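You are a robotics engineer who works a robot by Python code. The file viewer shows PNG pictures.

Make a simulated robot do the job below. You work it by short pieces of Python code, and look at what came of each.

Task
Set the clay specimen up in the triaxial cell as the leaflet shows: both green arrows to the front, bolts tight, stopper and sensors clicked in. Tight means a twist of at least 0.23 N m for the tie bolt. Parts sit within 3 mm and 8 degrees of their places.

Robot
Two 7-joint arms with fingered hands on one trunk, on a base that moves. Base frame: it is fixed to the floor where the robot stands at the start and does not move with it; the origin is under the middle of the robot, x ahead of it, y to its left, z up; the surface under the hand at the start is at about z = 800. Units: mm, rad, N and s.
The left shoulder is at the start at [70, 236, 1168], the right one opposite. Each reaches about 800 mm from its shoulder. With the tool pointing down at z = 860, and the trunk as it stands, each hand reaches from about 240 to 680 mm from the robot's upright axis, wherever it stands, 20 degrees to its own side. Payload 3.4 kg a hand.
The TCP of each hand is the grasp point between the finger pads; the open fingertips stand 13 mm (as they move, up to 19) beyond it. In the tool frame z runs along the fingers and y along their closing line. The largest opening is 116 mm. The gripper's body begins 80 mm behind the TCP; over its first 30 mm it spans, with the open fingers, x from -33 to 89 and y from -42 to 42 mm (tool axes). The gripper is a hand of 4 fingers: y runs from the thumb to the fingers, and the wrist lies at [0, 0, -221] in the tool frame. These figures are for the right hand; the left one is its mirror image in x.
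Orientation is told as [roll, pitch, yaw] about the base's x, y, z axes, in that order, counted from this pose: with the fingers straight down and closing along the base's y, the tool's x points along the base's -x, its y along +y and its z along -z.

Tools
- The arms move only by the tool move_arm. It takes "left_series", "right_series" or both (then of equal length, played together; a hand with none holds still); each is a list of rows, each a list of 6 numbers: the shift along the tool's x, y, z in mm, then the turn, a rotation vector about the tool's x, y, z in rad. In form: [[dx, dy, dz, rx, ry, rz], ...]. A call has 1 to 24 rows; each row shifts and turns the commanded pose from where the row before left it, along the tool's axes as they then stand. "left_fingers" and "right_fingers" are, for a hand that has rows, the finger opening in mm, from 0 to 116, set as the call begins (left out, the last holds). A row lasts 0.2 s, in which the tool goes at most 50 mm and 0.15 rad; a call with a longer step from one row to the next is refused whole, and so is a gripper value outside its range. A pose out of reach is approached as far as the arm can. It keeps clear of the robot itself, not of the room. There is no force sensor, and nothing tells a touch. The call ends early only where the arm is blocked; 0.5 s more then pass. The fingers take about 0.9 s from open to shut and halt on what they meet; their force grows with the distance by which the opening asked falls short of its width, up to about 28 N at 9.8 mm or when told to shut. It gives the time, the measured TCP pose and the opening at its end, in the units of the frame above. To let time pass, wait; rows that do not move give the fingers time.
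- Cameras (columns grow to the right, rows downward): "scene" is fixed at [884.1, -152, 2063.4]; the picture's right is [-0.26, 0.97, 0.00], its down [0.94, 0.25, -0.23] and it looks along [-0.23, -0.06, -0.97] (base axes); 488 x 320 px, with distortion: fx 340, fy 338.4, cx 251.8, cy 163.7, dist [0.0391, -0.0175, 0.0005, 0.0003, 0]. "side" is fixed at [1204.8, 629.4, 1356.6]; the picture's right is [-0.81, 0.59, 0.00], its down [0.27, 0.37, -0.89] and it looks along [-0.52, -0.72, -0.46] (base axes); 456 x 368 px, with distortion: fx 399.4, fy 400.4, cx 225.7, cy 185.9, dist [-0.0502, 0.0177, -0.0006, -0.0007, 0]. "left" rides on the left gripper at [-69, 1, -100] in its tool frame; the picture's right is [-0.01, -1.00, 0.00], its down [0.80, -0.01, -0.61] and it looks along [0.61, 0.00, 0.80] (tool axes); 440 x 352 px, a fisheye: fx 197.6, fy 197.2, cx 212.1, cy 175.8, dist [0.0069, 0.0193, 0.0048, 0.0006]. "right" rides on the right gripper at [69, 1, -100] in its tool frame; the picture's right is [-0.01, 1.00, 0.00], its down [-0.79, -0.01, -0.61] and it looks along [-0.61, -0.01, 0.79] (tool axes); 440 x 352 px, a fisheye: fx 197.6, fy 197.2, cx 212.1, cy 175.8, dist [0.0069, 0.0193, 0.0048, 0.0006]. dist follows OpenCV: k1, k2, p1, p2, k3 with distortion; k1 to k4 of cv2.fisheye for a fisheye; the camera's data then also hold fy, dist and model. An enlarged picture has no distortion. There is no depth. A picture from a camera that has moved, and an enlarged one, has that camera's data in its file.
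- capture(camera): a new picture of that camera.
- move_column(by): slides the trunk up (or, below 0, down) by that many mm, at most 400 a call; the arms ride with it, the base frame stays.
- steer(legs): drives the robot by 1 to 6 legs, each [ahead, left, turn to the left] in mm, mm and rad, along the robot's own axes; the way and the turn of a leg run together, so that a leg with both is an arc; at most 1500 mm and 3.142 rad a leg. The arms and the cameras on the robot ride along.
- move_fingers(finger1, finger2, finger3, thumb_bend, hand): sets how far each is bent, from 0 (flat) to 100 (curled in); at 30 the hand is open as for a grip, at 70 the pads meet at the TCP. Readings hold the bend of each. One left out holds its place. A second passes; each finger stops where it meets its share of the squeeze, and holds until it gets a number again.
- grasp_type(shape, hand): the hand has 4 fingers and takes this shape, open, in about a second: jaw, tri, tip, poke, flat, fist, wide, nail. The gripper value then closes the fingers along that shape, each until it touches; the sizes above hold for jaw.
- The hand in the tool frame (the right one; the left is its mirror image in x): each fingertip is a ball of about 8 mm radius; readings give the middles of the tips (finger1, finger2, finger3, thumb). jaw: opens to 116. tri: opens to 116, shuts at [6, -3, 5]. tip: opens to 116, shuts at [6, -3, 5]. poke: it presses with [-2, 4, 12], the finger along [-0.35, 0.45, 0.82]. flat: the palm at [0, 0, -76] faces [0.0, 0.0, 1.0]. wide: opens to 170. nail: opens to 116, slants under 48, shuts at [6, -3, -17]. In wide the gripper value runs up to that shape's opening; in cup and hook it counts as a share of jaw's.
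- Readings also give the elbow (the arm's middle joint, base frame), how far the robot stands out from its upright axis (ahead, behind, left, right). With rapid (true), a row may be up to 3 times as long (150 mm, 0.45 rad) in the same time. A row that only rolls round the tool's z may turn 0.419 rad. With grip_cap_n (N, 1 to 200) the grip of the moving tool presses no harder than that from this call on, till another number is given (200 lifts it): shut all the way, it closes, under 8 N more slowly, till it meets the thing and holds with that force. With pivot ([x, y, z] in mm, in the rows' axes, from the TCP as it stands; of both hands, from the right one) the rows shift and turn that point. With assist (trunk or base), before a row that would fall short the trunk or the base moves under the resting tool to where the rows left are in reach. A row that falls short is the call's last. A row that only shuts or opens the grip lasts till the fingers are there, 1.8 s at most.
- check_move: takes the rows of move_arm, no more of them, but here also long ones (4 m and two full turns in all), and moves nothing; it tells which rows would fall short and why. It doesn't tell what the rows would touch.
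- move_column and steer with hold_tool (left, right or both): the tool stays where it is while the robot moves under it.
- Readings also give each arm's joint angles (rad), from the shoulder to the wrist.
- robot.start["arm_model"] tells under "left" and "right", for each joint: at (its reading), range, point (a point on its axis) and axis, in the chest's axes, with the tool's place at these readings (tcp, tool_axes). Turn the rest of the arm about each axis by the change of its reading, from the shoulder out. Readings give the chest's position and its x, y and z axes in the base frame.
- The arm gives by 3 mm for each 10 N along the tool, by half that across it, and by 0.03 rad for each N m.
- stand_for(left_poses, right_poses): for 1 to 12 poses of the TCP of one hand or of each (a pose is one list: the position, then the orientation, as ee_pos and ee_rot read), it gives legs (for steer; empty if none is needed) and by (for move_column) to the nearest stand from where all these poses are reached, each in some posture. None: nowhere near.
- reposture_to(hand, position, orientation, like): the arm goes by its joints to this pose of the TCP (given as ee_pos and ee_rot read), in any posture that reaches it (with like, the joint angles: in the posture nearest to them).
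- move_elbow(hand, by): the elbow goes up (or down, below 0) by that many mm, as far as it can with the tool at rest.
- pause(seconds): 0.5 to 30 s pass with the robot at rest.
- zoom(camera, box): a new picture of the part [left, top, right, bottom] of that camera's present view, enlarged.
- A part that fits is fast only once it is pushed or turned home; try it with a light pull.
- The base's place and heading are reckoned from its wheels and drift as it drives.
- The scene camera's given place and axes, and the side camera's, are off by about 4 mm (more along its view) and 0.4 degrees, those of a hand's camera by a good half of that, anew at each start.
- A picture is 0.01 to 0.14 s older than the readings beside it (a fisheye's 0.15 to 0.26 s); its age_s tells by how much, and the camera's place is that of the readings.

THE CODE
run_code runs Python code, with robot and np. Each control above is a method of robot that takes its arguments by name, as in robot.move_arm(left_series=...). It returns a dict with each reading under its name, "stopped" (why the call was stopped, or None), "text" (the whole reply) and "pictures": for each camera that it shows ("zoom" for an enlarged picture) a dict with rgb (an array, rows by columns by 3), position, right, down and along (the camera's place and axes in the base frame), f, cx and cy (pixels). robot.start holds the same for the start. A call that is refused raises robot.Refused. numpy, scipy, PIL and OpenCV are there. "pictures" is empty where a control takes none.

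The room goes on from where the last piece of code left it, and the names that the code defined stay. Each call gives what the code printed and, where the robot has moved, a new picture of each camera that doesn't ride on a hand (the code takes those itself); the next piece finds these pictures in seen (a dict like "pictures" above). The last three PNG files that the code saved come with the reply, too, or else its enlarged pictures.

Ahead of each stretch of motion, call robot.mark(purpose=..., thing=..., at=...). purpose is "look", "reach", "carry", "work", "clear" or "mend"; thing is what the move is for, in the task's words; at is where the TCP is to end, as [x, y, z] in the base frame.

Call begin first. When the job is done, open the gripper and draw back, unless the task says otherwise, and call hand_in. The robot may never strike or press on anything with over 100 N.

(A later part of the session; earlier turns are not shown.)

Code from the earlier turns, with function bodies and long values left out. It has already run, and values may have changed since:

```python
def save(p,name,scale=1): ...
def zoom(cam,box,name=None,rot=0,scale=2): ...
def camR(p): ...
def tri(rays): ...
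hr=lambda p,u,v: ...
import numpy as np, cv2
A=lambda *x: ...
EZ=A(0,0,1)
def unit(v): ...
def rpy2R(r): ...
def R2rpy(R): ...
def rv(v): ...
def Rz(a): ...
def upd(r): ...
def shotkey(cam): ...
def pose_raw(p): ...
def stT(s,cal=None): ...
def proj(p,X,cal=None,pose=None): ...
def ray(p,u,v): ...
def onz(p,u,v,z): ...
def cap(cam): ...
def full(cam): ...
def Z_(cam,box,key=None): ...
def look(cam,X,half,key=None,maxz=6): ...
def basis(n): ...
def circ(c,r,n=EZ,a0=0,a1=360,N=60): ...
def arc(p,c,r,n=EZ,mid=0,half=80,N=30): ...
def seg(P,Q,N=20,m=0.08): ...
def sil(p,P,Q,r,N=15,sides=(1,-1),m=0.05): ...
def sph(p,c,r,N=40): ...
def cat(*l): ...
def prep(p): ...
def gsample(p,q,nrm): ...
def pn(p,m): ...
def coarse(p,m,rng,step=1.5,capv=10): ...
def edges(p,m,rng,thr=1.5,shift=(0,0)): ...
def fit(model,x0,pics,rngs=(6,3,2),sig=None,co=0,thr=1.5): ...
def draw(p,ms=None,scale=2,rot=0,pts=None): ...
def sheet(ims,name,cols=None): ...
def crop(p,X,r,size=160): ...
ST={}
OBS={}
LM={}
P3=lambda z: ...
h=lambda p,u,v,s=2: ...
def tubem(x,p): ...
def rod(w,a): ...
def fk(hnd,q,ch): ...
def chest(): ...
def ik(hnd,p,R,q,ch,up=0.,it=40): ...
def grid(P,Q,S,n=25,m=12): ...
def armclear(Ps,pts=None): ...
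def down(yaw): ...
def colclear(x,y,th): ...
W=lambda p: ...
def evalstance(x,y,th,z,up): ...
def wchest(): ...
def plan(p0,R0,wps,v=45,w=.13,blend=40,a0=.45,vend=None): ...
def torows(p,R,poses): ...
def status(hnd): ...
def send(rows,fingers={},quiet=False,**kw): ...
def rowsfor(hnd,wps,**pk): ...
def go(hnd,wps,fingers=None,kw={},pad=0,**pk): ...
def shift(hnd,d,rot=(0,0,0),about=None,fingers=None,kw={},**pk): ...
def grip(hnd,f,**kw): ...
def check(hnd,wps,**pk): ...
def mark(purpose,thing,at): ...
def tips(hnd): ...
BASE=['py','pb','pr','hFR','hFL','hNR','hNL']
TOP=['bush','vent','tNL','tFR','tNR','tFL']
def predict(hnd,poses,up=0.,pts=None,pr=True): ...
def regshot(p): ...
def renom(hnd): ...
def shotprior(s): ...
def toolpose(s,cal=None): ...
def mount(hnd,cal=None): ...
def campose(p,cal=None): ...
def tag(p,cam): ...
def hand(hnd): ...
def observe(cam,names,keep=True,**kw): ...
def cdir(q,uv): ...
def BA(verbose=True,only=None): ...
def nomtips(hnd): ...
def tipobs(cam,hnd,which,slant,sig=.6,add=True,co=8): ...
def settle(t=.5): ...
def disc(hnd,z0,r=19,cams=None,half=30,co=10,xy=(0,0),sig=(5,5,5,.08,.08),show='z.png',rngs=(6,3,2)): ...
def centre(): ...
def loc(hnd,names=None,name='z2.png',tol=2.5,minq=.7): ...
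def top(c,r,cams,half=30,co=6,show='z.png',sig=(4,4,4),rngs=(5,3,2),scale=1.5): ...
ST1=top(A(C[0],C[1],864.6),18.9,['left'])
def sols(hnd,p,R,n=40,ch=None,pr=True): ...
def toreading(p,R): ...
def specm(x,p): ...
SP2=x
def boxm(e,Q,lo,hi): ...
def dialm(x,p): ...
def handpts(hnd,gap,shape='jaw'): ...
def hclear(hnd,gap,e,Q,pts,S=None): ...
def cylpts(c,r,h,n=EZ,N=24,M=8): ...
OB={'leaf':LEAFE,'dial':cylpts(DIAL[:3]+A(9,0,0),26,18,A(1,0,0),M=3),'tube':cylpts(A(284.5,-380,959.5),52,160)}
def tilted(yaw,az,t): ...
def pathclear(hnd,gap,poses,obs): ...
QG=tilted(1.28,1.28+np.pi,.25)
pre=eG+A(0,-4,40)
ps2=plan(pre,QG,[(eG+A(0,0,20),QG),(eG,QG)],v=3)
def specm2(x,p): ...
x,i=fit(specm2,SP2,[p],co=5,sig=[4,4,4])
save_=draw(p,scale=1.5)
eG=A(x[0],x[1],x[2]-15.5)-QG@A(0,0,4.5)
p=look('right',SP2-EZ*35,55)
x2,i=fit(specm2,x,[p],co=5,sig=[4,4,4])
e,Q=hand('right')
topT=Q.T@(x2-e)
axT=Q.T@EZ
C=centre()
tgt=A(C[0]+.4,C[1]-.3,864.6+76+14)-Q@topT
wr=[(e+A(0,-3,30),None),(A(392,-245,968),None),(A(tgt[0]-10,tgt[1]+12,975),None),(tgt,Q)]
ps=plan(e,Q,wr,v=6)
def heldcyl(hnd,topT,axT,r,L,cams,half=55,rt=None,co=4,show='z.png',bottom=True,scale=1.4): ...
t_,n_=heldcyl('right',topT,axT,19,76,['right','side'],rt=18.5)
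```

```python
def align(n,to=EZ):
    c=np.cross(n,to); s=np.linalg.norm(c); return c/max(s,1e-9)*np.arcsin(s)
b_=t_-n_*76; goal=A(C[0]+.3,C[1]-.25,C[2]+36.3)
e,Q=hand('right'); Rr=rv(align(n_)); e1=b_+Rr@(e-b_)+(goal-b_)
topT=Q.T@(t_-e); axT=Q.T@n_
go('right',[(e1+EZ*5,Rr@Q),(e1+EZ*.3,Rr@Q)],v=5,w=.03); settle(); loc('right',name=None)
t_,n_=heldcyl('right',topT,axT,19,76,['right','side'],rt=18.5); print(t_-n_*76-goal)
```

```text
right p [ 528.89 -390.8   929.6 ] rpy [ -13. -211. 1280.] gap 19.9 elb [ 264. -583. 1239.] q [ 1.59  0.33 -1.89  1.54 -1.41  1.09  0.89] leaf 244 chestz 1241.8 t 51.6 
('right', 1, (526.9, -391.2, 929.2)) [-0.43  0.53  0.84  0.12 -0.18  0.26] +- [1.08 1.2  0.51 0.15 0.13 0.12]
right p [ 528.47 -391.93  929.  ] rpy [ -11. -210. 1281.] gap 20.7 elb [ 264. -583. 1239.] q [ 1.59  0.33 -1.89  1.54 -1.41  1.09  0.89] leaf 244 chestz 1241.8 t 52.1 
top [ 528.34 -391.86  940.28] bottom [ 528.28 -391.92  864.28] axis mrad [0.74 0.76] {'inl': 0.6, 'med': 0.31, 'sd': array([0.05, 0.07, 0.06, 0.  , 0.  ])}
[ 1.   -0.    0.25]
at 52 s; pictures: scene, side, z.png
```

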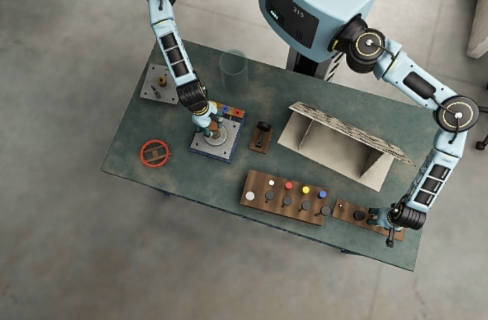

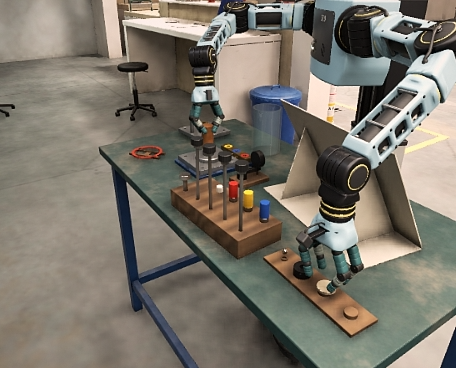

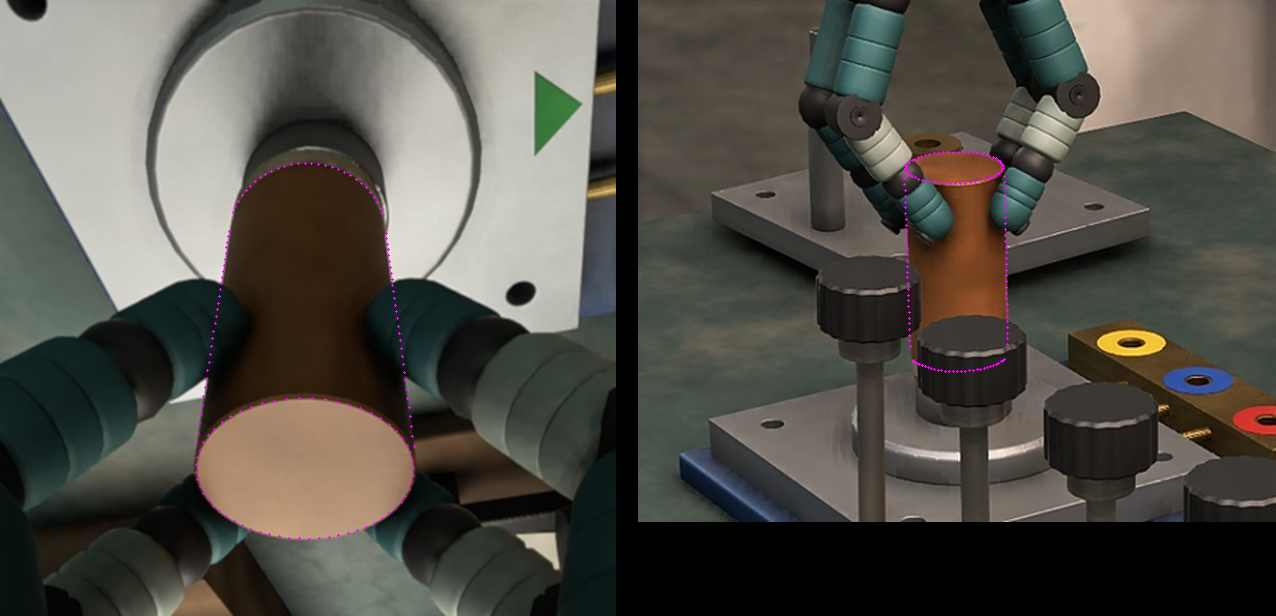

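```python
shift('right',(-1.0,0.1,-.3),v=3)
mark('clear','clay specimen',[C[0],C[1]-20,1000])
grip('right',42); settle(); loc('right',name=None)
e,Q=hand('right'); t_,n_=heldcyl('right',Q.T@(A(C[0]+.3,C[1],940)-e),Q.T@EZ,19,76,['right','side'],rt=18.5); print(t_-C)
SPT=t_.copy()
o=observe('left',['st1','cap'],name='z2.png',tol=4)
```

```text
right p [ 527.89 -391.1   928.2 ] rpy [ -13. -211. 1280.] gap 20.5 elb [ 263. -584. 1239.] q [ 1.59  0.34 -1.89  1.55 -1.42  1.08  0.89] leaf 243 chestz 1241.8 t 52.9 
right p [ 527.18 -389.61  926.8 ] rpy [ -13. -211. 1280.] gap 43.5 elb [ 263. -583. 1238.] q [ 1.59  0.34 -1.89  1.55 -1.42  1.08  0.89] leaf 242 chestz 1241.8 t 54.0 
('right', 1, (525.1, -389.9, 926.8)) [-0.51  0.71  0.52 -0.21 -0.5   0.9 ] +- [1.06 0.98 0.47 0.13 0.12 0.09]
right p [ 527.26 -391.48  928.27] rpy [ -12. -210. 1281.] gap 43.3 elb [ 263. -583. 1238.] q [ 1.59  0.34 -1.89  1.55 -1.42  1.08  0.89] leaf 242 chestz 1241.8 t 54.5 
top [ 526.82 -391.28  940.02] bottom [ 527.01 -391.32  864.02] axis mrad [-2.58  0.53] {'inl': 0.74, 'med': 0.42, 'sd': array([0.05, 0.09, 0.08, 0.  , 0.  ])}
[ -0.16   0.39 112.3 ]
at 55 s; pictures: scene, side, z.png, z2.png
```

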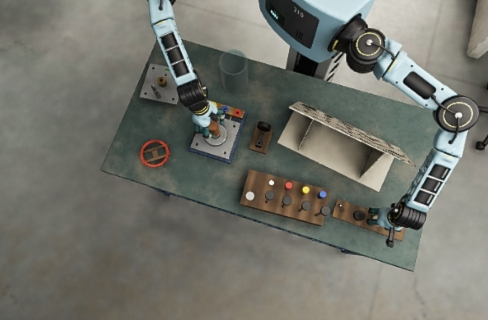

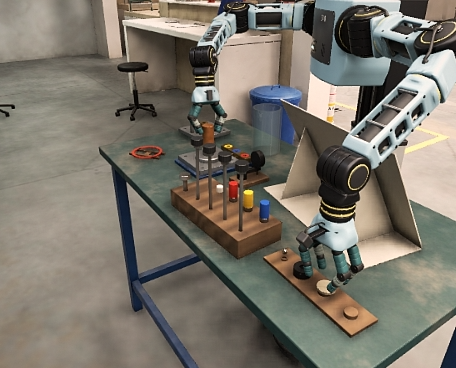

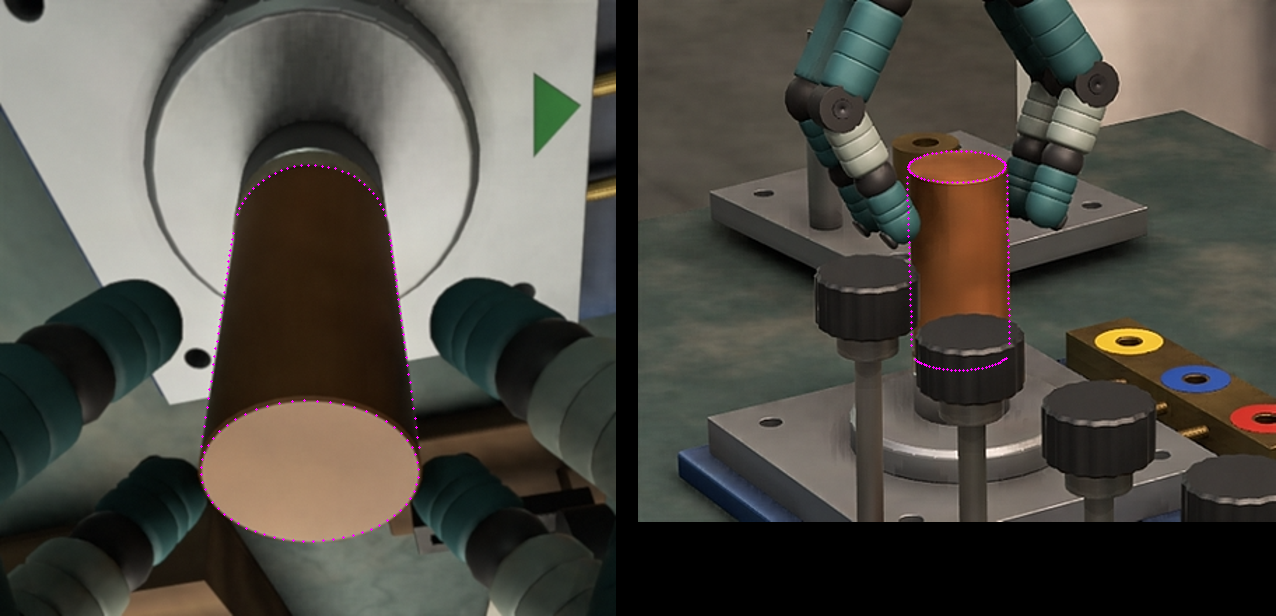

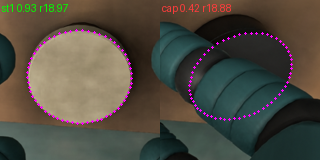

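```python
BA(); C=centre(); S=LM['st1']; print(C,S); status('left')
e,Q=hand('right')
wr=[(e+A(0,-4,55),None),(A(490,-575,1010),tilted(1.3,1.3+np.pi,.25))]
print(pathclear('right',43,plan(e,Q,wr,v=5),{'spec':cylpts(A(C[0],C[1],940),19,76,M=16)}))
send({'right':rowsfor('right',wr,v=35,a0=.3),'left':rowsfor('left',[(A(S[0],S[1],S[2]+2.6),down(0))],v=12)})
mark('reach','second porous stone',[S[0],S[1],S[2]+2.6])
grip('left',0,grip_cap_n=6); settle(); print(ST['left_fingertips'])
HX=disc('left',2.6,r=18.9,cams=['left','side'],co=5)
```

```text
scene [-3.41 -3.27  4.41  1.44 -0.34  3.  ] +- [1.28 1.08 1.16 1.44 1.65 0.87]
side [-1.21  2.6   3.76 -0.53  2.84  7.15] +- [0.67 1.13 1.08 1.46 0.88 1.1 ]
left [ 1.81  2.99  0.27  1.83  0.59 -0.59] +- [1.04 0.93 0.85 0.27 0.28 0.45]
right [ 8.24  3.21  1.24 -0.13  1.55 -1.3 ] +- [0.96 0.93 0.93 0.28 0.31 0.45]
('st', 1) [ 1.75 -0.43  5.6 ] +- [0.63 0.61 1.07]
('left', 1, (693.7, 255.1, 852.4)) [ 0.04 -0.07 -0.01  0.38  0.21 -0.06] +- [1.5  1.5  1.5  0.37 0.32 0.45]
('right', 1, (525.1, -389.9, 926.8)) [-0.19  0.44  0.13 -0.15 -0.3   0.66] +- [1.18 1.14 0.77 0.29 0.3  0.27]
[ 527.09 -391.57  827.68] [689.5  257.47 821.51]
left p [692.01 256.29 851.82] rpy [-9. -0.  1.] gap 39.9 elb [ 435.  263. 1238.] q [ 1.32  1.78 -1.93  1.41 -1.39  0.98 -1.46] leaf 33 chestz 1241.8 t 54.5 
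{'spec': (7.2, [19.0, 30.0, 5.0])}
right p [ 491.28 -573.93 1009.8 ] rpy [   1. -246. 1307.] gap 43.3 elb [ 173. -643. 1264.] q [ 1.68  0.73 -1.78  1.46 -1.25  1.34  0.39] leaf 422 chestz 1245.1 t 56.8 
left p [690.03 257.6  824.3 ] rpy [ 4. -6.  1.] gap 39.9 elb [ 451.  254. 1236.] q [ 1.28  1.71 -2.01  1.35 -1.33  0.87 -1.47] leaf 22 chestz 1245.1 t 56.8 
left p [690.13 257.8  824.2 ] rpy [ 4. -4.  1.] gap 18.4 elb [ 451.  254. 1236.] q [ 1.28  1.71 -2.01  1.35 -1.33  0.87 -1.47] leaf 22 chestz 1245.1 t 58.4 
[[-19.0, 16.4, 3.7], [18.8, 17.0, 4.3], [19.4, -15.7, 3.7], [-18.9, -15.4, 4.3]]
in tool [-0.34  0.69  2.11] tilt mrad [ 4.45 16.69] {'inl': 0.57, 'med': 0.36, 'sd': array([0.07, 0.03, 0.09, 0.  , 0.01])}
at 59 s; pictures: scene, side, z.png
```

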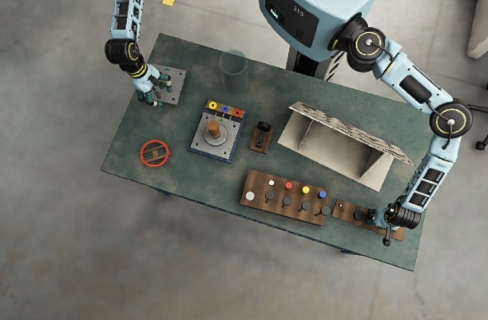

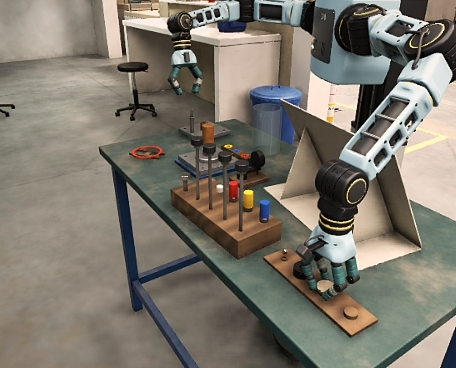

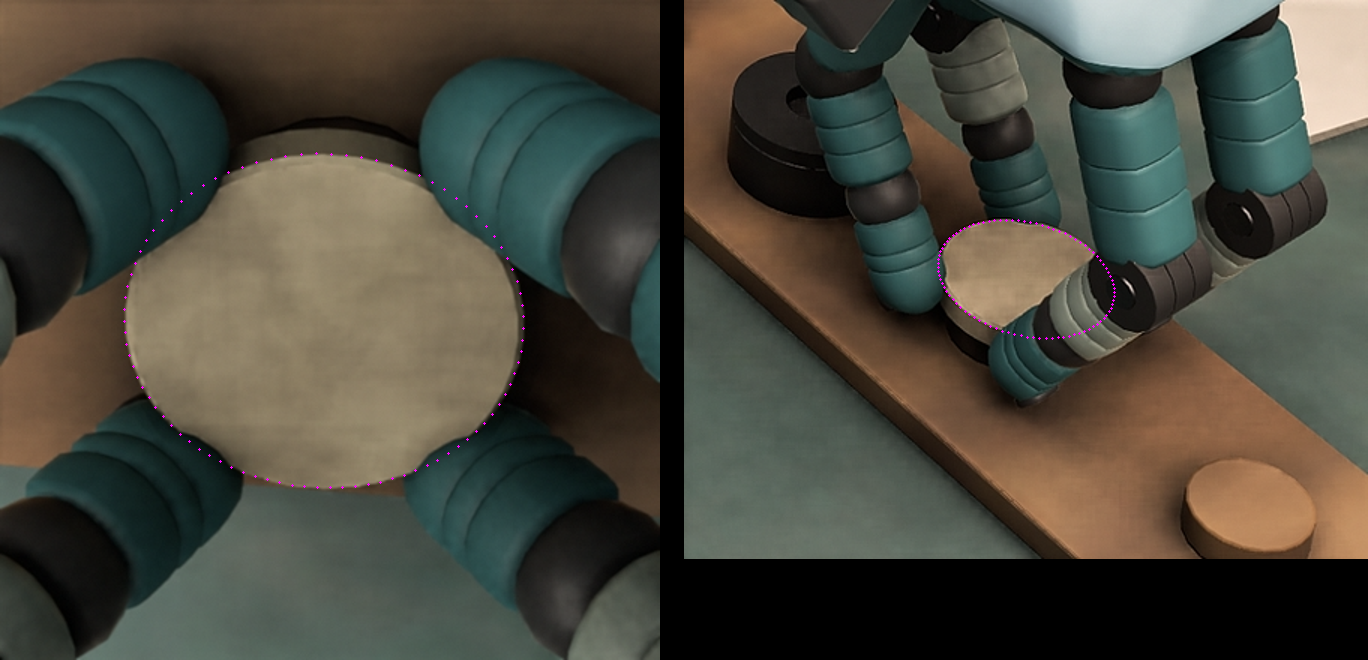

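```python
p,R=hand('left')
mark('carry','second porous stone',[C[0],C[1],948])
def tocell(z,off=(0,0),R=None):
    p,_=hand('left')
    return [(p+A(0,0,45),None),(A(660,p[1]-25,1085),None),(A(630,-130,1085),None),(A(C[0]+8,C[1]+20,1050),None),(A(C[0]+off[0],C[1]+off[1],z),down(0) if R is None else R)]
go('left',tocell(965,(-.3,-.7)),blend=80,a0=.3); settle()
loc('left'); loc('right',BASE+TOP,name='z3.png')
HX=disc('left',HX[2],r=18.9,cams=['left','right','side'],xy=HX[:2],co=4,show=None); e,Q=hand('left'); print('stone top',e+Q@HX[:3],'offset',e+Q@HX[:3]-C)
ms=[circ(e+Q@HX[:3],19),circ(SPT,19)]
sheet([draw(look(k,A(C[0],C[1],950),40),ms,scale=1.4) for k in('left','right','side')],'z.png')
```

```text
left p [ 525.26 -390.54  965.9 ] rpy [ 3.  1. -2.] gap 18.6 elb [ 568.  -87. 1185.] q [ 1.34  0.28 -1.47  1.55 -1.8   1.6   0.24] leaf 78 chestz 1244.6 t 64.9 
('left', 1, (523.0, -390.7, 966.3)) [-0.09 -0.06 -0.16  0.13 -0.1  -0.16] +- [1.41 1.41 0.92 0.2  0.22 0.27]
left p [ 524.56 -390.48  965.47] rpy [ 3.  0. -1.] gap 19.0 elb [ 567.  -87. 1185.] q [ 1.34  0.28 -1.47  1.55 -1.8   1.61  0.24] leaf 78 chestz 1244.6 t 65.4 
('right', 1, (486.2, -575.0, 1010.2)) [-1.06  0.76 -0.64 -0.3  -0.56  0.26] +- [0.98 0.96 0.43 0.22 0.19 0.17]
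right p [ 489.53 -576.4  1010.54] rpy [  -0. -245. 1303.] gap 43.3 elb [ 172. -645. 1267.] q [ 1.7   0.73 -1.81  1.47 -1.23  1.33  0.39] leaf 423 chestz 1244.6 t 65.4 
in tool [-0.63 -0.08  1.96] tilt mrad [  0.79 -11.6 ] {'inl': 0.5, 'med': 0.44, 'sd': array([0.04, 0.03, 0.04, 0.  , 0.  ])}
stone top [ 525.18 -390.55  963.5 ] offset [ -1.91   1.02 135.82]
at 65 s; pictures: scene, side, z2.png, z3.png, z.png
```

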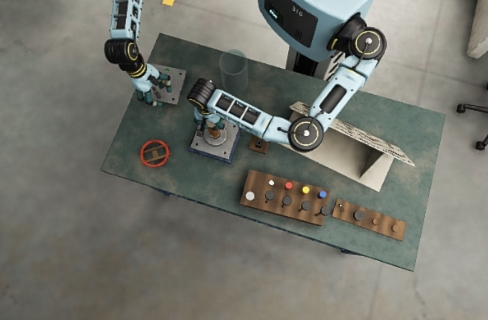

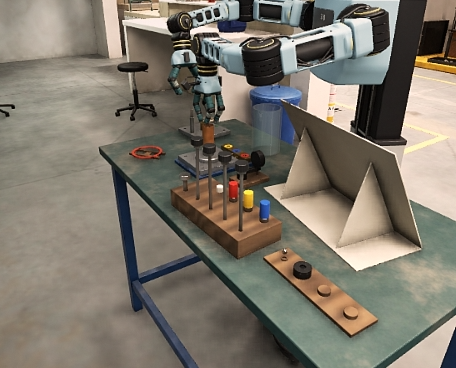

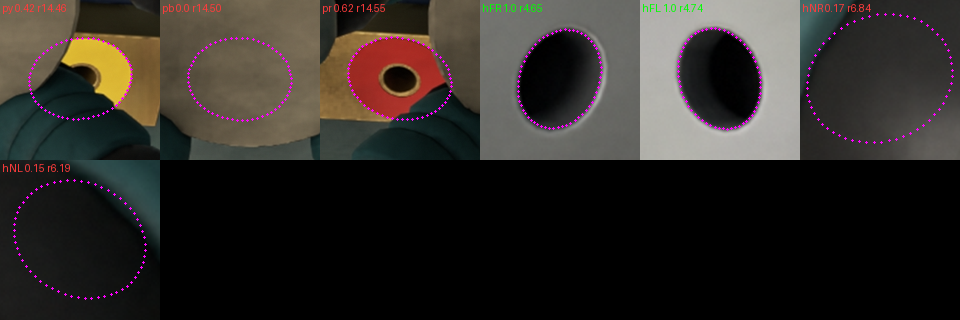

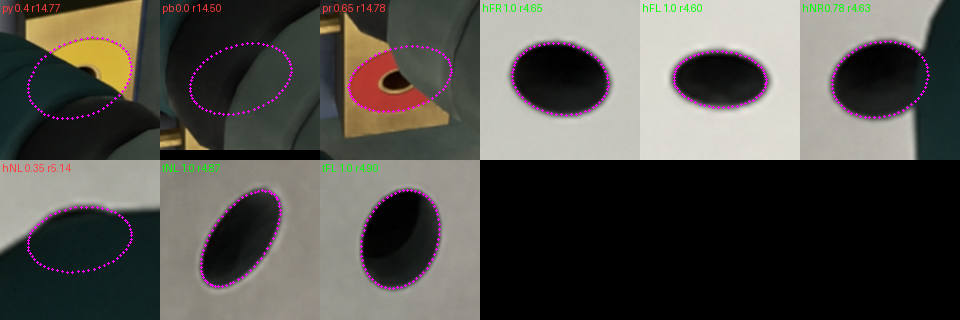

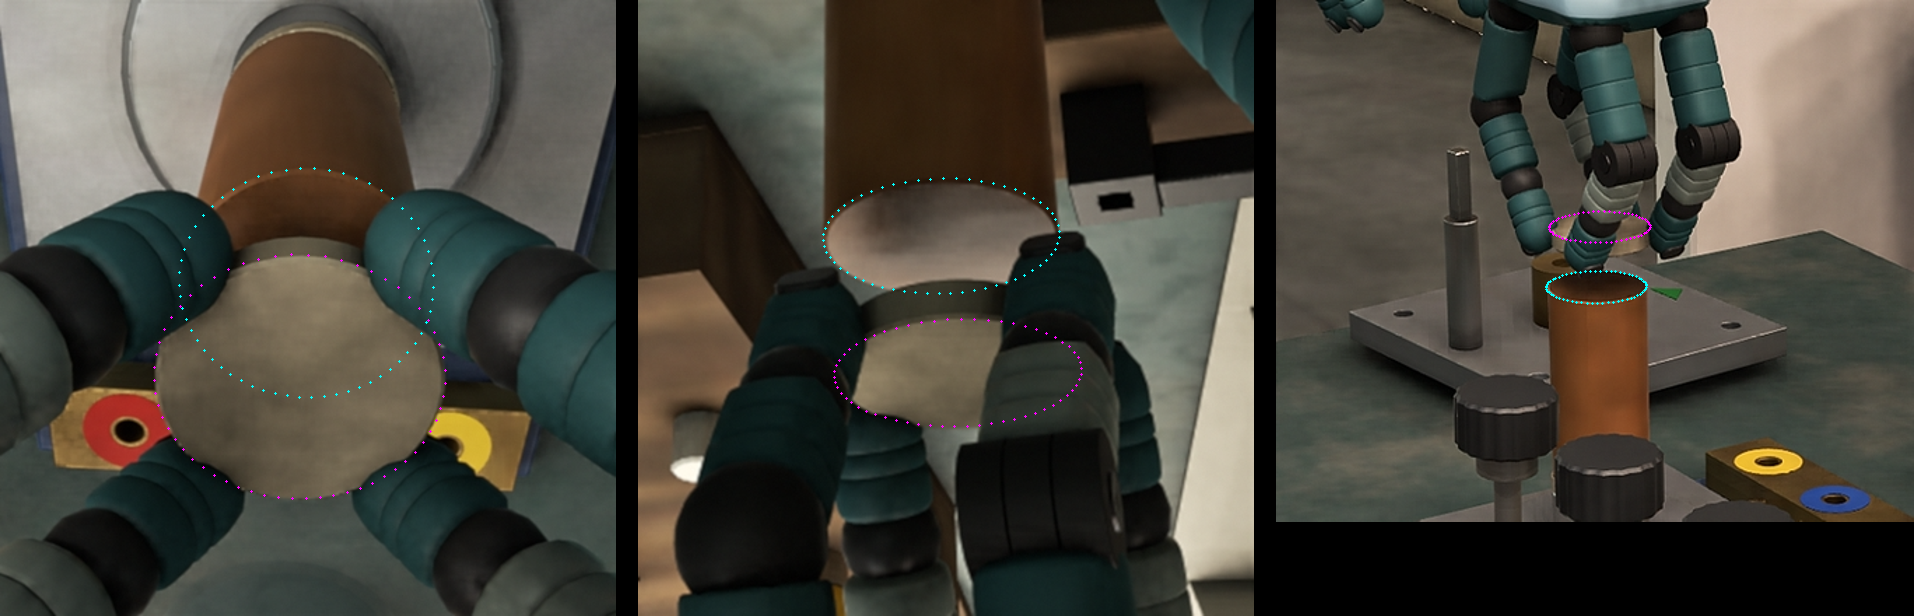

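```python
e,Q=hand('left'); d=A(C[0]-.1,C[1]+.2,946.3)-(e+Q@HX[:3]); print(d)
go('left',[(e+A(d[0],d[1],d[2]+8),Q),(e+d,Q)],v=7); settle()
loc('left',name=None,minq=.8); loc('right',BASE+TOP,name=None,minq=.8)
HX=disc('left',HX[2],r=18.9,cams=['left','right','side'],xy=HX[:2],co=4,show=None); e,Q=hand('left'); print('stone top',e+Q@HX[:3],'offset',e+Q@HX[:3]-C)
ms=[circ(e+Q@HX[:3],19),circ(SPT,19)]
sheet([draw(look(k,A(C[0],C[1],943),36),ms,scale=1.4) for k in('left','right','side')],'z.png')
```

```text
[  1.81  -0.82 -17.2 ]
left p [ 526.96 -390.63  950.  ] rpy [ 3.  1. -2.] gap 19.0 elb [ 566.  -88. 1178.] q [ 1.32  0.28 -1.49  1.53 -1.82  1.57  0.23] leaf 73 chestz 1244.6 t 66.8 
('left', 1, (524.7, -391.0, 949.8)) [-0.57  0.1   0.15  0.04 -0.72 -0.36] +- [1.42 1.43 0.9  0.18 0.2  0.25]
left p [ 526.74 -391.76  948.79] rpy [ 2.  1. -1.] gap 19.0 elb [ 566.  -88. 1178.] q [ 1.32  0.28 -1.49  1.53 -1.82  1.57  0.22] leaf 73 chestz 1244.6 t 67.3 
('right', 1, (486.1, -575.0, 1010.2)) [-0.75  1.09 -0.77 -0.25 -0.58  0.32] +- [0.98 0.96 0.43 0.22 0.19 0.17]
right p [ 489.51 -576.38 1010.59] rpy [   0. -246. 1303.] gap 43.3 elb [ 171. -645. 1267.] q [ 1.7   0.73 -1.81  1.47 -1.23  1.33  0.39] leaf 423 chestz 1244.6 t 67.3 
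in tool [-0.54  0.04  1.97] tilt mrad [0.52 1.79] {'inl': 0.54, 'med': 0.48, 'sd': array([0.04, 0.04, 0.05, 0.  , 0.  ])}
stone top [ 527.28 -391.72  946.83] offset [  0.18  -0.14 119.15]
at 67 s; pictures: scene, side, z.png
```

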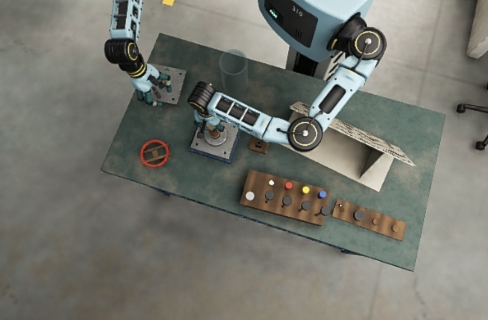

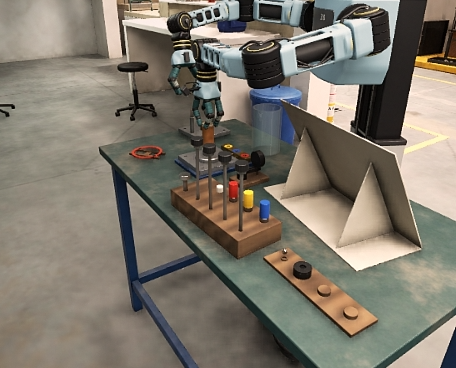

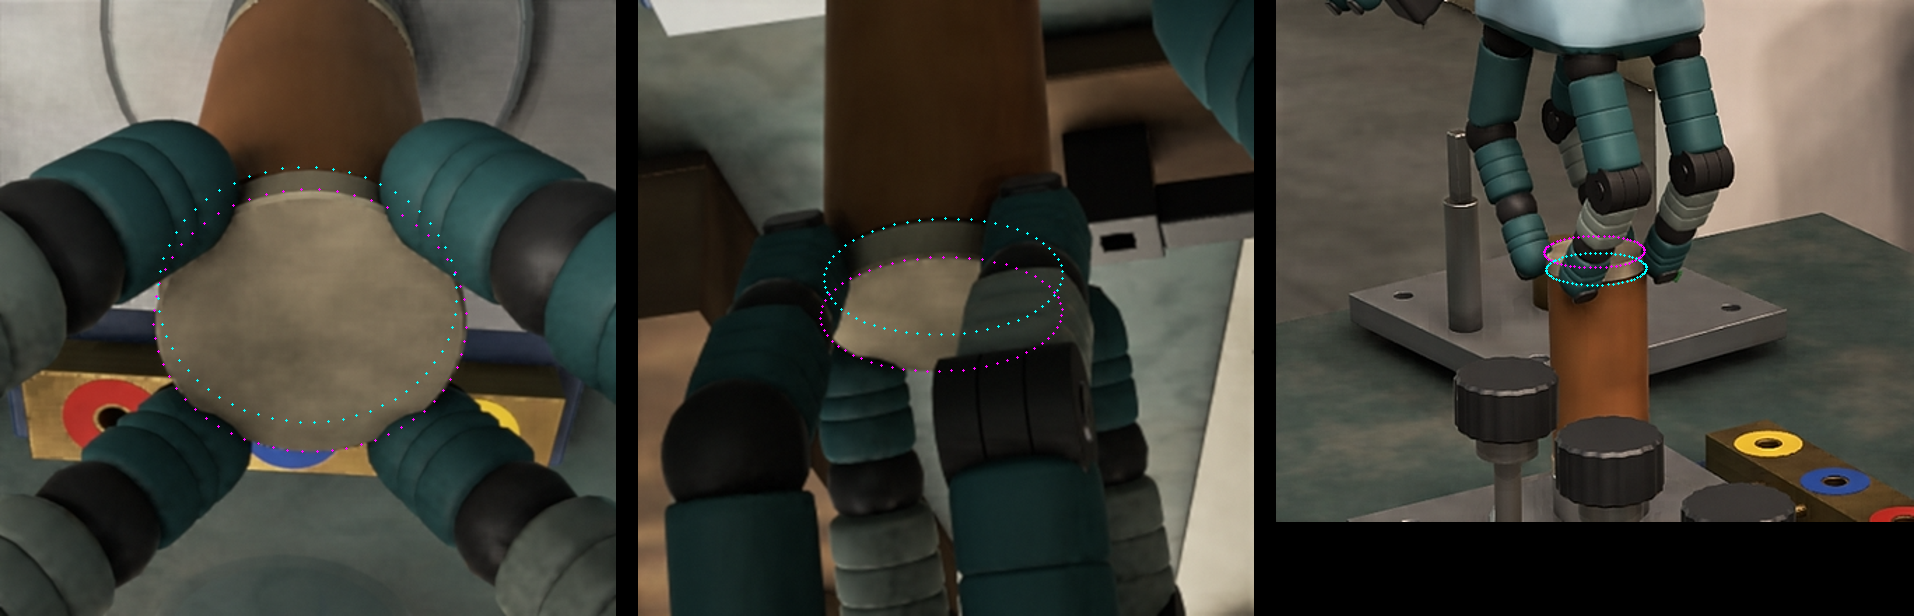

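```python
shift('left',(0,0,-.6),v=3)
mark('clear','second porous stone',[C[0],C[1],1000])
grip('left',38); settle(); loc('left',name=None,minq=.8); loc('right',BASE+TOP,name=None,minq=.8)
ST2=top(A(C[0],C[1],946),18.9,['left','right','side'],scale=1.4)
def totray(P,z,R=None):
    p,_=hand('left')
    return [(p+A(0,0,60),None),(A(620,-210,1085),None),(A(655,P[1]-20,1085),None),(A(P[0],P[1],z+70),None),(A(P[0],P[1],z),down(0) if R is None else R)]
S=LM['cap']
if np.hypot(*(ST2-C)[:2])<1.5 and abs(ST2[2]-946)<1.5:
    mark('reach','top cap',[S[0],S[1],S[2]-2])
    wl=totray(S,858); predict('left',plan(*hand('left'),wl,blend=80))
    go('left',wl,blend=80,a0=.35); settle()
    o=observe('left',['cap','blu'],name='z2.png',tol=4); BA(only=[shotkey('left')]); status('left')
    save(cap('left'),'z3.png',2)
```

```text
left p [ 527.06 -390.73  949.8 ] rpy [ 3.  1. -2.] gap 19.0 elb [ 566.  -88. 1178.] q [ 1.32  0.28 -1.49  1.53 -1.82  1.57  0.22] leaf 73 chestz 1244.6 t 67.6 
left p [ 526.96 -390.73  949.5 ] rpy [ 3.  1. -2.] gap 39.6 elb [ 565.  -88. 1178.] q [ 1.31  0.28 -1.49  1.53 -1.82  1.57  0.22] leaf 73 chestz 1244.6 t 68.8 
('left', 1, (524.8, -391.0, 949.5)) [-0.61  0.12  0.54  0.08 -0.8  -0.53] +- [1.42 1.43 0.91 0.18 0.2  0.25]
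left p [ 526.84 -391.82  948.35] rpy [ 3.  1. -1.] gap 38.6 elb [ 565.  -88. 1178.] q [ 1.31  0.28 -1.49  1.53 -1.82  1.57  0.22] leaf 73 chestz 1244.6 t 69.3 
('right', 1, (486.2, -575.0, 1010.2)) [-1.22  0.39 -0.86 -0.37 -0.53  0.24] +- [0.98 0.96 0.43 0.22 0.19 0.17]
right p [ 489.44 -576.32 1010.51] rpy [  -1. -245. 1303.] gap 43.3 elb [ 172. -645. 1267.] q [ 1.7   0.73 -1.81  1.47 -1.23  1.33  0.39] leaf 423 chestz 1244.6 t 69.3 
top [ 527.23 -391.5   946.45] off [  0.14   0.07 118.77] {'inl': 0.61, 'med': 0.34, 'sd': array([0.03, 0.02, 0.04])}
min clr 41 end clr 41 err 0.0 elb [ 437.  258. 1244.] q [ 1.29  1.77 -1.86  1.6  -1.52  1.   -1.21]
left p [688.31 190.68 857.  ] rpy [-7.  1. -0.] gap 38.5 elb [ 442.  259. 1246.] q [ 1.24  1.76 -1.83  1.6  -1.51  0.98 -1.21] leaf 42 chestz 1246.0 t 74.9 
('left', 1, (689.5, 189.3, 856.8)) [-0.46 -0.63 -1.54 -0.11 -0.22 -0.48] +- [1.2  1.44 1.   0.12 0.09 0.18]
left p [688.7  191.12 855.74] rpy [-6.  2. -2.] gap 38.5 elb [ 442.  259. 1246.] q [ 1.24  1.76 -1.83  1.59 -1.51  0.98 -1.21] leaf 42 chestz 1246.0 t 75.4
at 75 s; pictures: scene, side, z.png, z2.png, z3.png
```

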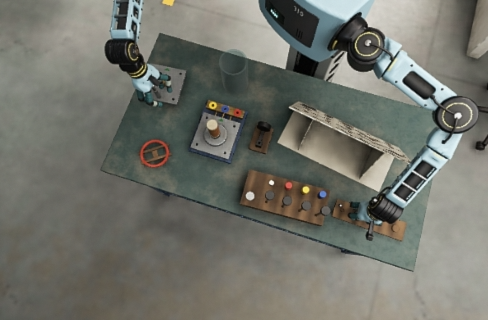

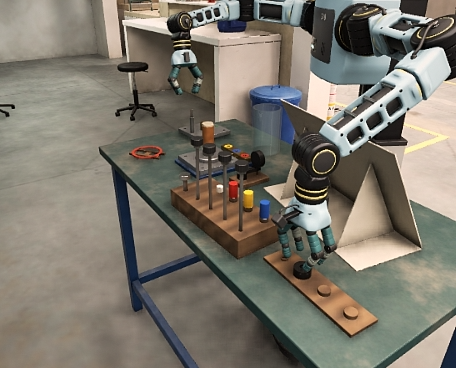

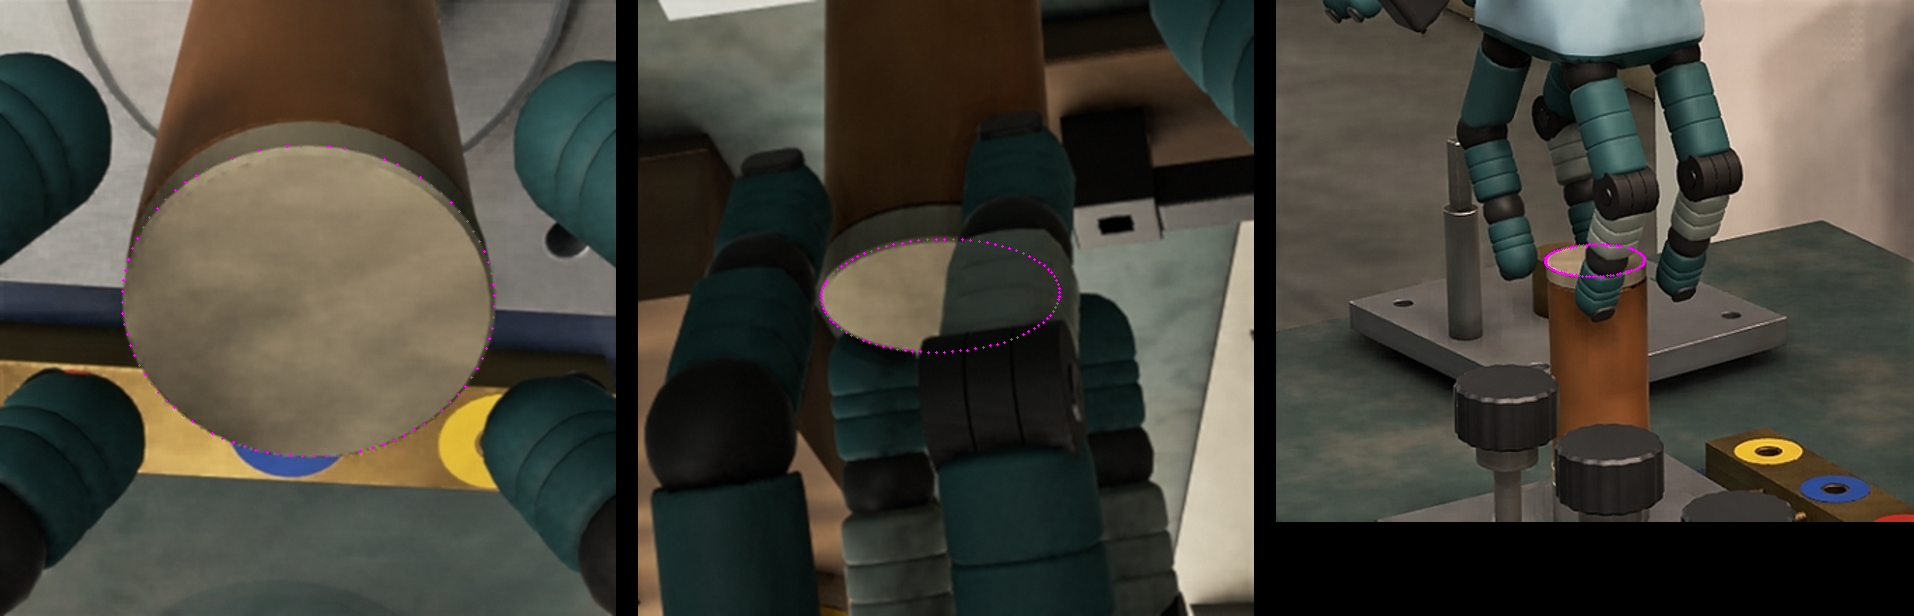

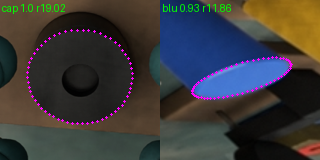

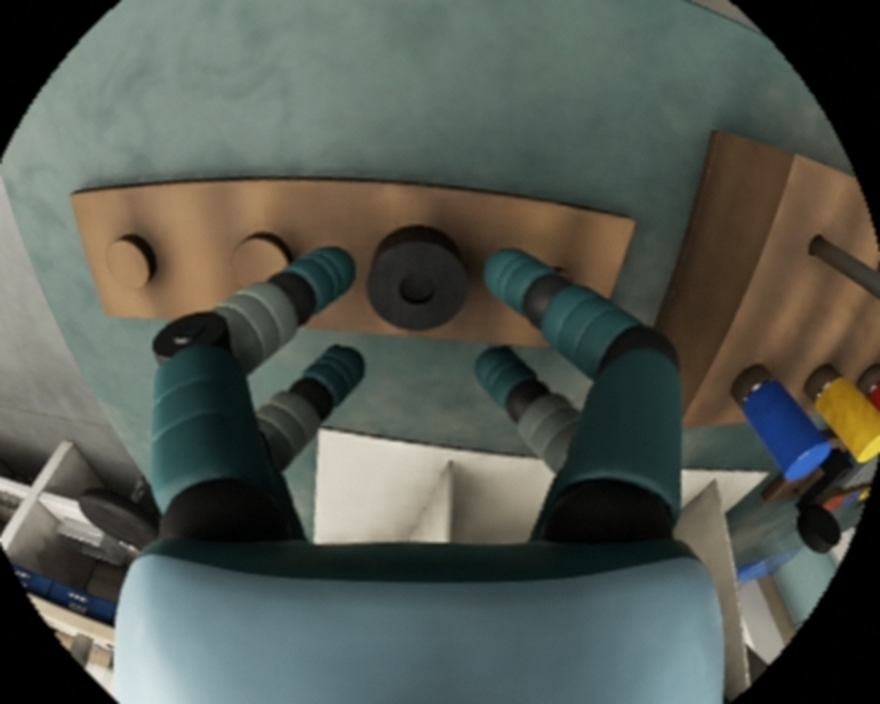

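```python
S=LM['cap']; print(S)
go('left',[(A(S[0],S[1],S[2]-2.5),down(0))],v=14)
grip('left',0,grip_cap_n=6); settle(); print(ST['left_fingertips'])
HX=disc('left',-2.5,r=18.95,cams=['left','side'],co=5)
e,Q=hand('left'); c=e+Q@HX[:3]; p=look('side',c,30)
x,i=fit(lambda x,p:cat(circ(c+A(x[1],-x[1]*.7,x[2]),19),arc(p,c+A(x[1],-x[1]*.7,x[2]-x[0]),19,half=70)),[19,0,0],[p]); print('cap height',x,i)
```

```text
[688.1  192.06 826.76]
left p [687.4  192.18 823.8 ] rpy [ 3.  1. -0.] gap 38.5 elb [ 457.  251. 1238.] q [ 1.19  1.69 -1.89  1.54 -1.49  0.88 -1.2 ] leaf 29 chestz 1246.0 t 76.6 
left p [687.3  192.38 824.  ] rpy [ 3. -1. -0.] gap 19.8 elb [ 457.  251. 1238.] q [ 1.19  1.69 -1.89  1.54 -1.49  0.88 -1.2 ] leaf 29 chestz 1246.0 t 78.0 
[[-19.0, 17.6, 4.4], [19.3, 16.4, 3.4], [19.5, -16.1, 3.8], [-18.5, -15.7, 3.8]]
in tool [-0.65  0.02 -3.95] tilt mrad [-5.39 -2.29] {'inl': 0.76, 'med': 0.27, 'sd': array([0.07, 0.03, 0.1 , 0.  , 0.  ])}
cap height [18.24  0.04 -0.12] {'inl': 0.64, 'med': 0.21, 'sd': array([0.13, 0.06, 0.09])}
at 79 s; pictures: scene, side, z.png
```

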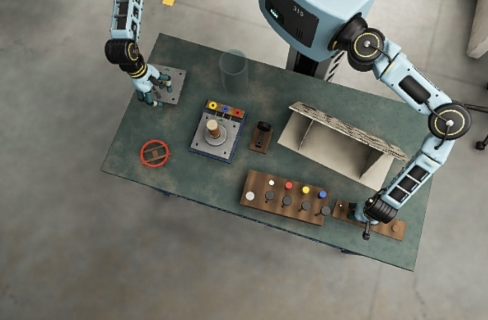

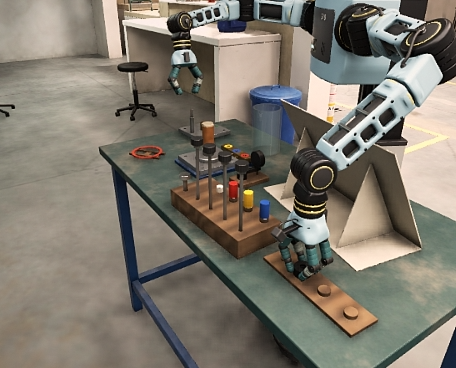

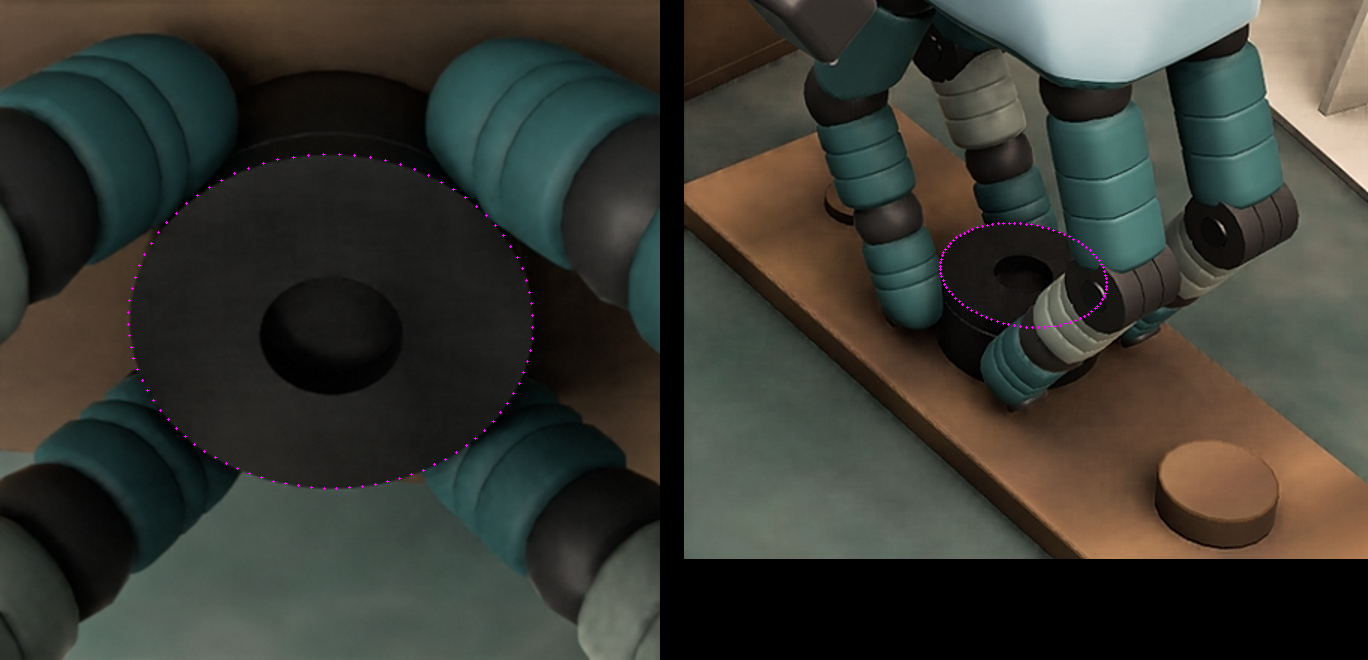

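```python
mark('carry','top cap',[C[0],C[1],961])
go('left',tocell(975,(1.0,-.7)),blend=80,a0=.3); settle()
loc('left',name=None,minq=.8); loc('right',BASE+TOP,name=None,minq=.8)
e,Q=hand('left'); t_,n_=heldcyl('left',HX[:3],Q.T@EZ,19,19,['left','right','side'],half=35); print(t_-C)
```

```text
left p [ 528.37 -392.72  974.6 ] rpy [ 0. -1.  1.] gap 18.8 elb [ 570.  -88. 1192.] q [ 1.37  0.28 -1.47  1.55 -1.77  1.61  0.23] leaf 84 chestz 1243.9 t 84.3 
('left', 1, (526.2, -392.7, 975.0)) [ 0.    0.02  0.07 -0.   -0.   -0.06] +- [1.39 1.4  0.93 0.21 0.23 0.27]
left p [ 528.49 -392.04  975.6 ] rpy [-0.  0. -0.] gap 18.5 elb [ 570.  -88. 1192.] q [ 1.37  0.28 -1.47  1.55 -1.77  1.61  0.23] leaf 84 chestz 1243.9 t 84.8 
('right', 1, (486.4, -576.2, 1010.9)) [-0.28  1.07 -0.67 -0.32  0.03 -0.09] +- [0.98 0.95 0.43 0.22 0.19 0.17]
right p [ 489.62 -576.42 1010.52] rpy [   0. -246. 1303.] gap 43.3 elb [ 173. -645. 1265.] q [ 1.7   0.73 -1.8   1.47 -1.24  1.33  0.39] leaf 422 chestz 1243.9 t 84.8 
top [ 528.51 -391.91  978.65] bottom [ 528.63 -391.98  959.65] axis mrad [-6.51  3.28] {'inl': 0.51, 'med': 0.49, 'sd': array([0.03, 0.03, 0.03, 0.  , 0.  ])}
[  1.41  -0.34 150.97]
at 85 s; pictures: scene, side, z.png
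```

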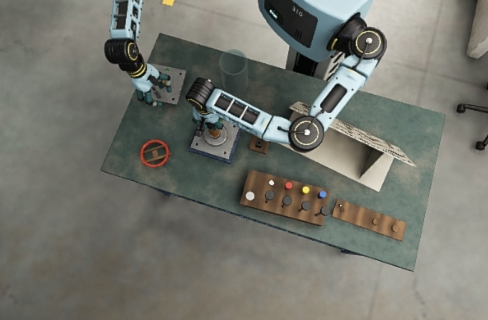

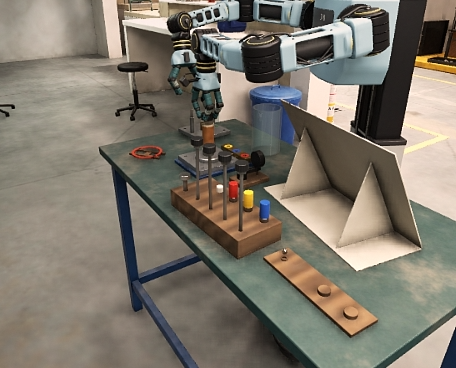

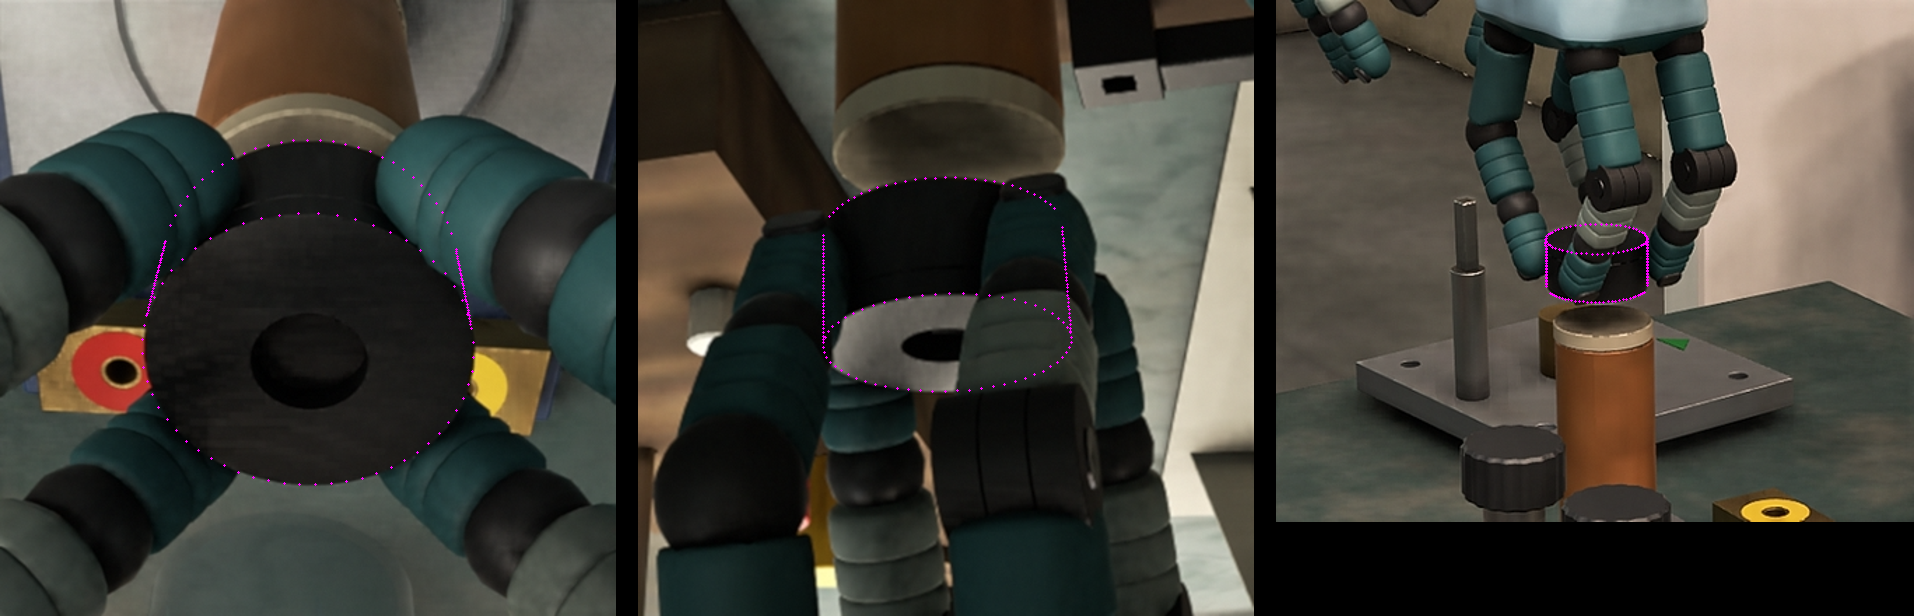

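```python
e,Q=hand('left'); topT=Q.T@(t_-e); d=A(C[0],C[1],946.3+19)-t_; print(d)
go('left',[(e+A(d[0],d[1],d[2]+6),Q),(e+d,Q)],v=6); settle()
loc('left',name=None,minq=.8); loc('right',BASE+TOP,name=None,minq=.8)
e,Q=hand('left'); t_,n_=heldcyl('left',topT,Q.T@EZ,19,19,['left','right','side'],half=35,show='z2.png'); print(t_-C)
if np.hypot(*(t_-C)[:2])<1 and abs(t_[2]-965.3)<1:
    mark('clear','top cap',[C[0],C[1],1020])
    grip('left',38); settle(); loc('left',name=None,minq=.8); loc('right',BASE+TOP,name=None,minq=.8)
    CAPT=top(A(C[0],C[1],965.3),18.95,['left','right','side'],scale=1.4)
```

```text
[ -1.41   0.34 -13.35]
left p [ 527.36 -391.63  962.4 ] rpy [ 1.  0. -1.] gap 19.9 elb [ 569.  -88. 1186.] q [ 1.35  0.28 -1.48  1.54 -1.79  1.59  0.23] leaf 79 chestz 1243.9 t 86.2 
('left', 1, (525.2, -391.9, 962.6)) [-0.72  0.42  0.26 -0.46 -0.81 -0.08] +- [1.41 1.41 0.92 0.2  0.22 0.26]
left p [ 527.07 -392.35  962.7 ] rpy [-1. -0. -1.] gap 19.3 elb [ 569.  -88. 1186.] q [ 1.35  0.28 -1.48  1.54 -1.79  1.59  0.23] leaf 79 chestz 1243.9 t 86.7 
('right', 1, (486.3, -576.2, 1010.9)) [-0.53  0.8  -0.95 -0.36  0.05 -0.07] +- [0.98 0.95 0.43 0.22 0.19 0.17]
right p [ 489.47 -576.38 1010.51] rpy [  -0. -245. 1303.] gap 43.3 elb [ 173. -645. 1265.] q [ 1.7   0.73 -1.8   1.47 -1.24  1.33  0.39] leaf 422 chestz 1243.9 t 86.7 
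top [ 526.76 -392.61  965.43] bottom [ 526.82 -392.8   946.43] axis mrad [-3.02 10.18] {'inl': 0.44, 'med': 0.46, 'sd': array([0.03, 0.03, 0.05, 0.  , 0.  ])}
[ -0.34  -1.04 137.75]
at 87 s; pictures: scene, side, z2.png
```

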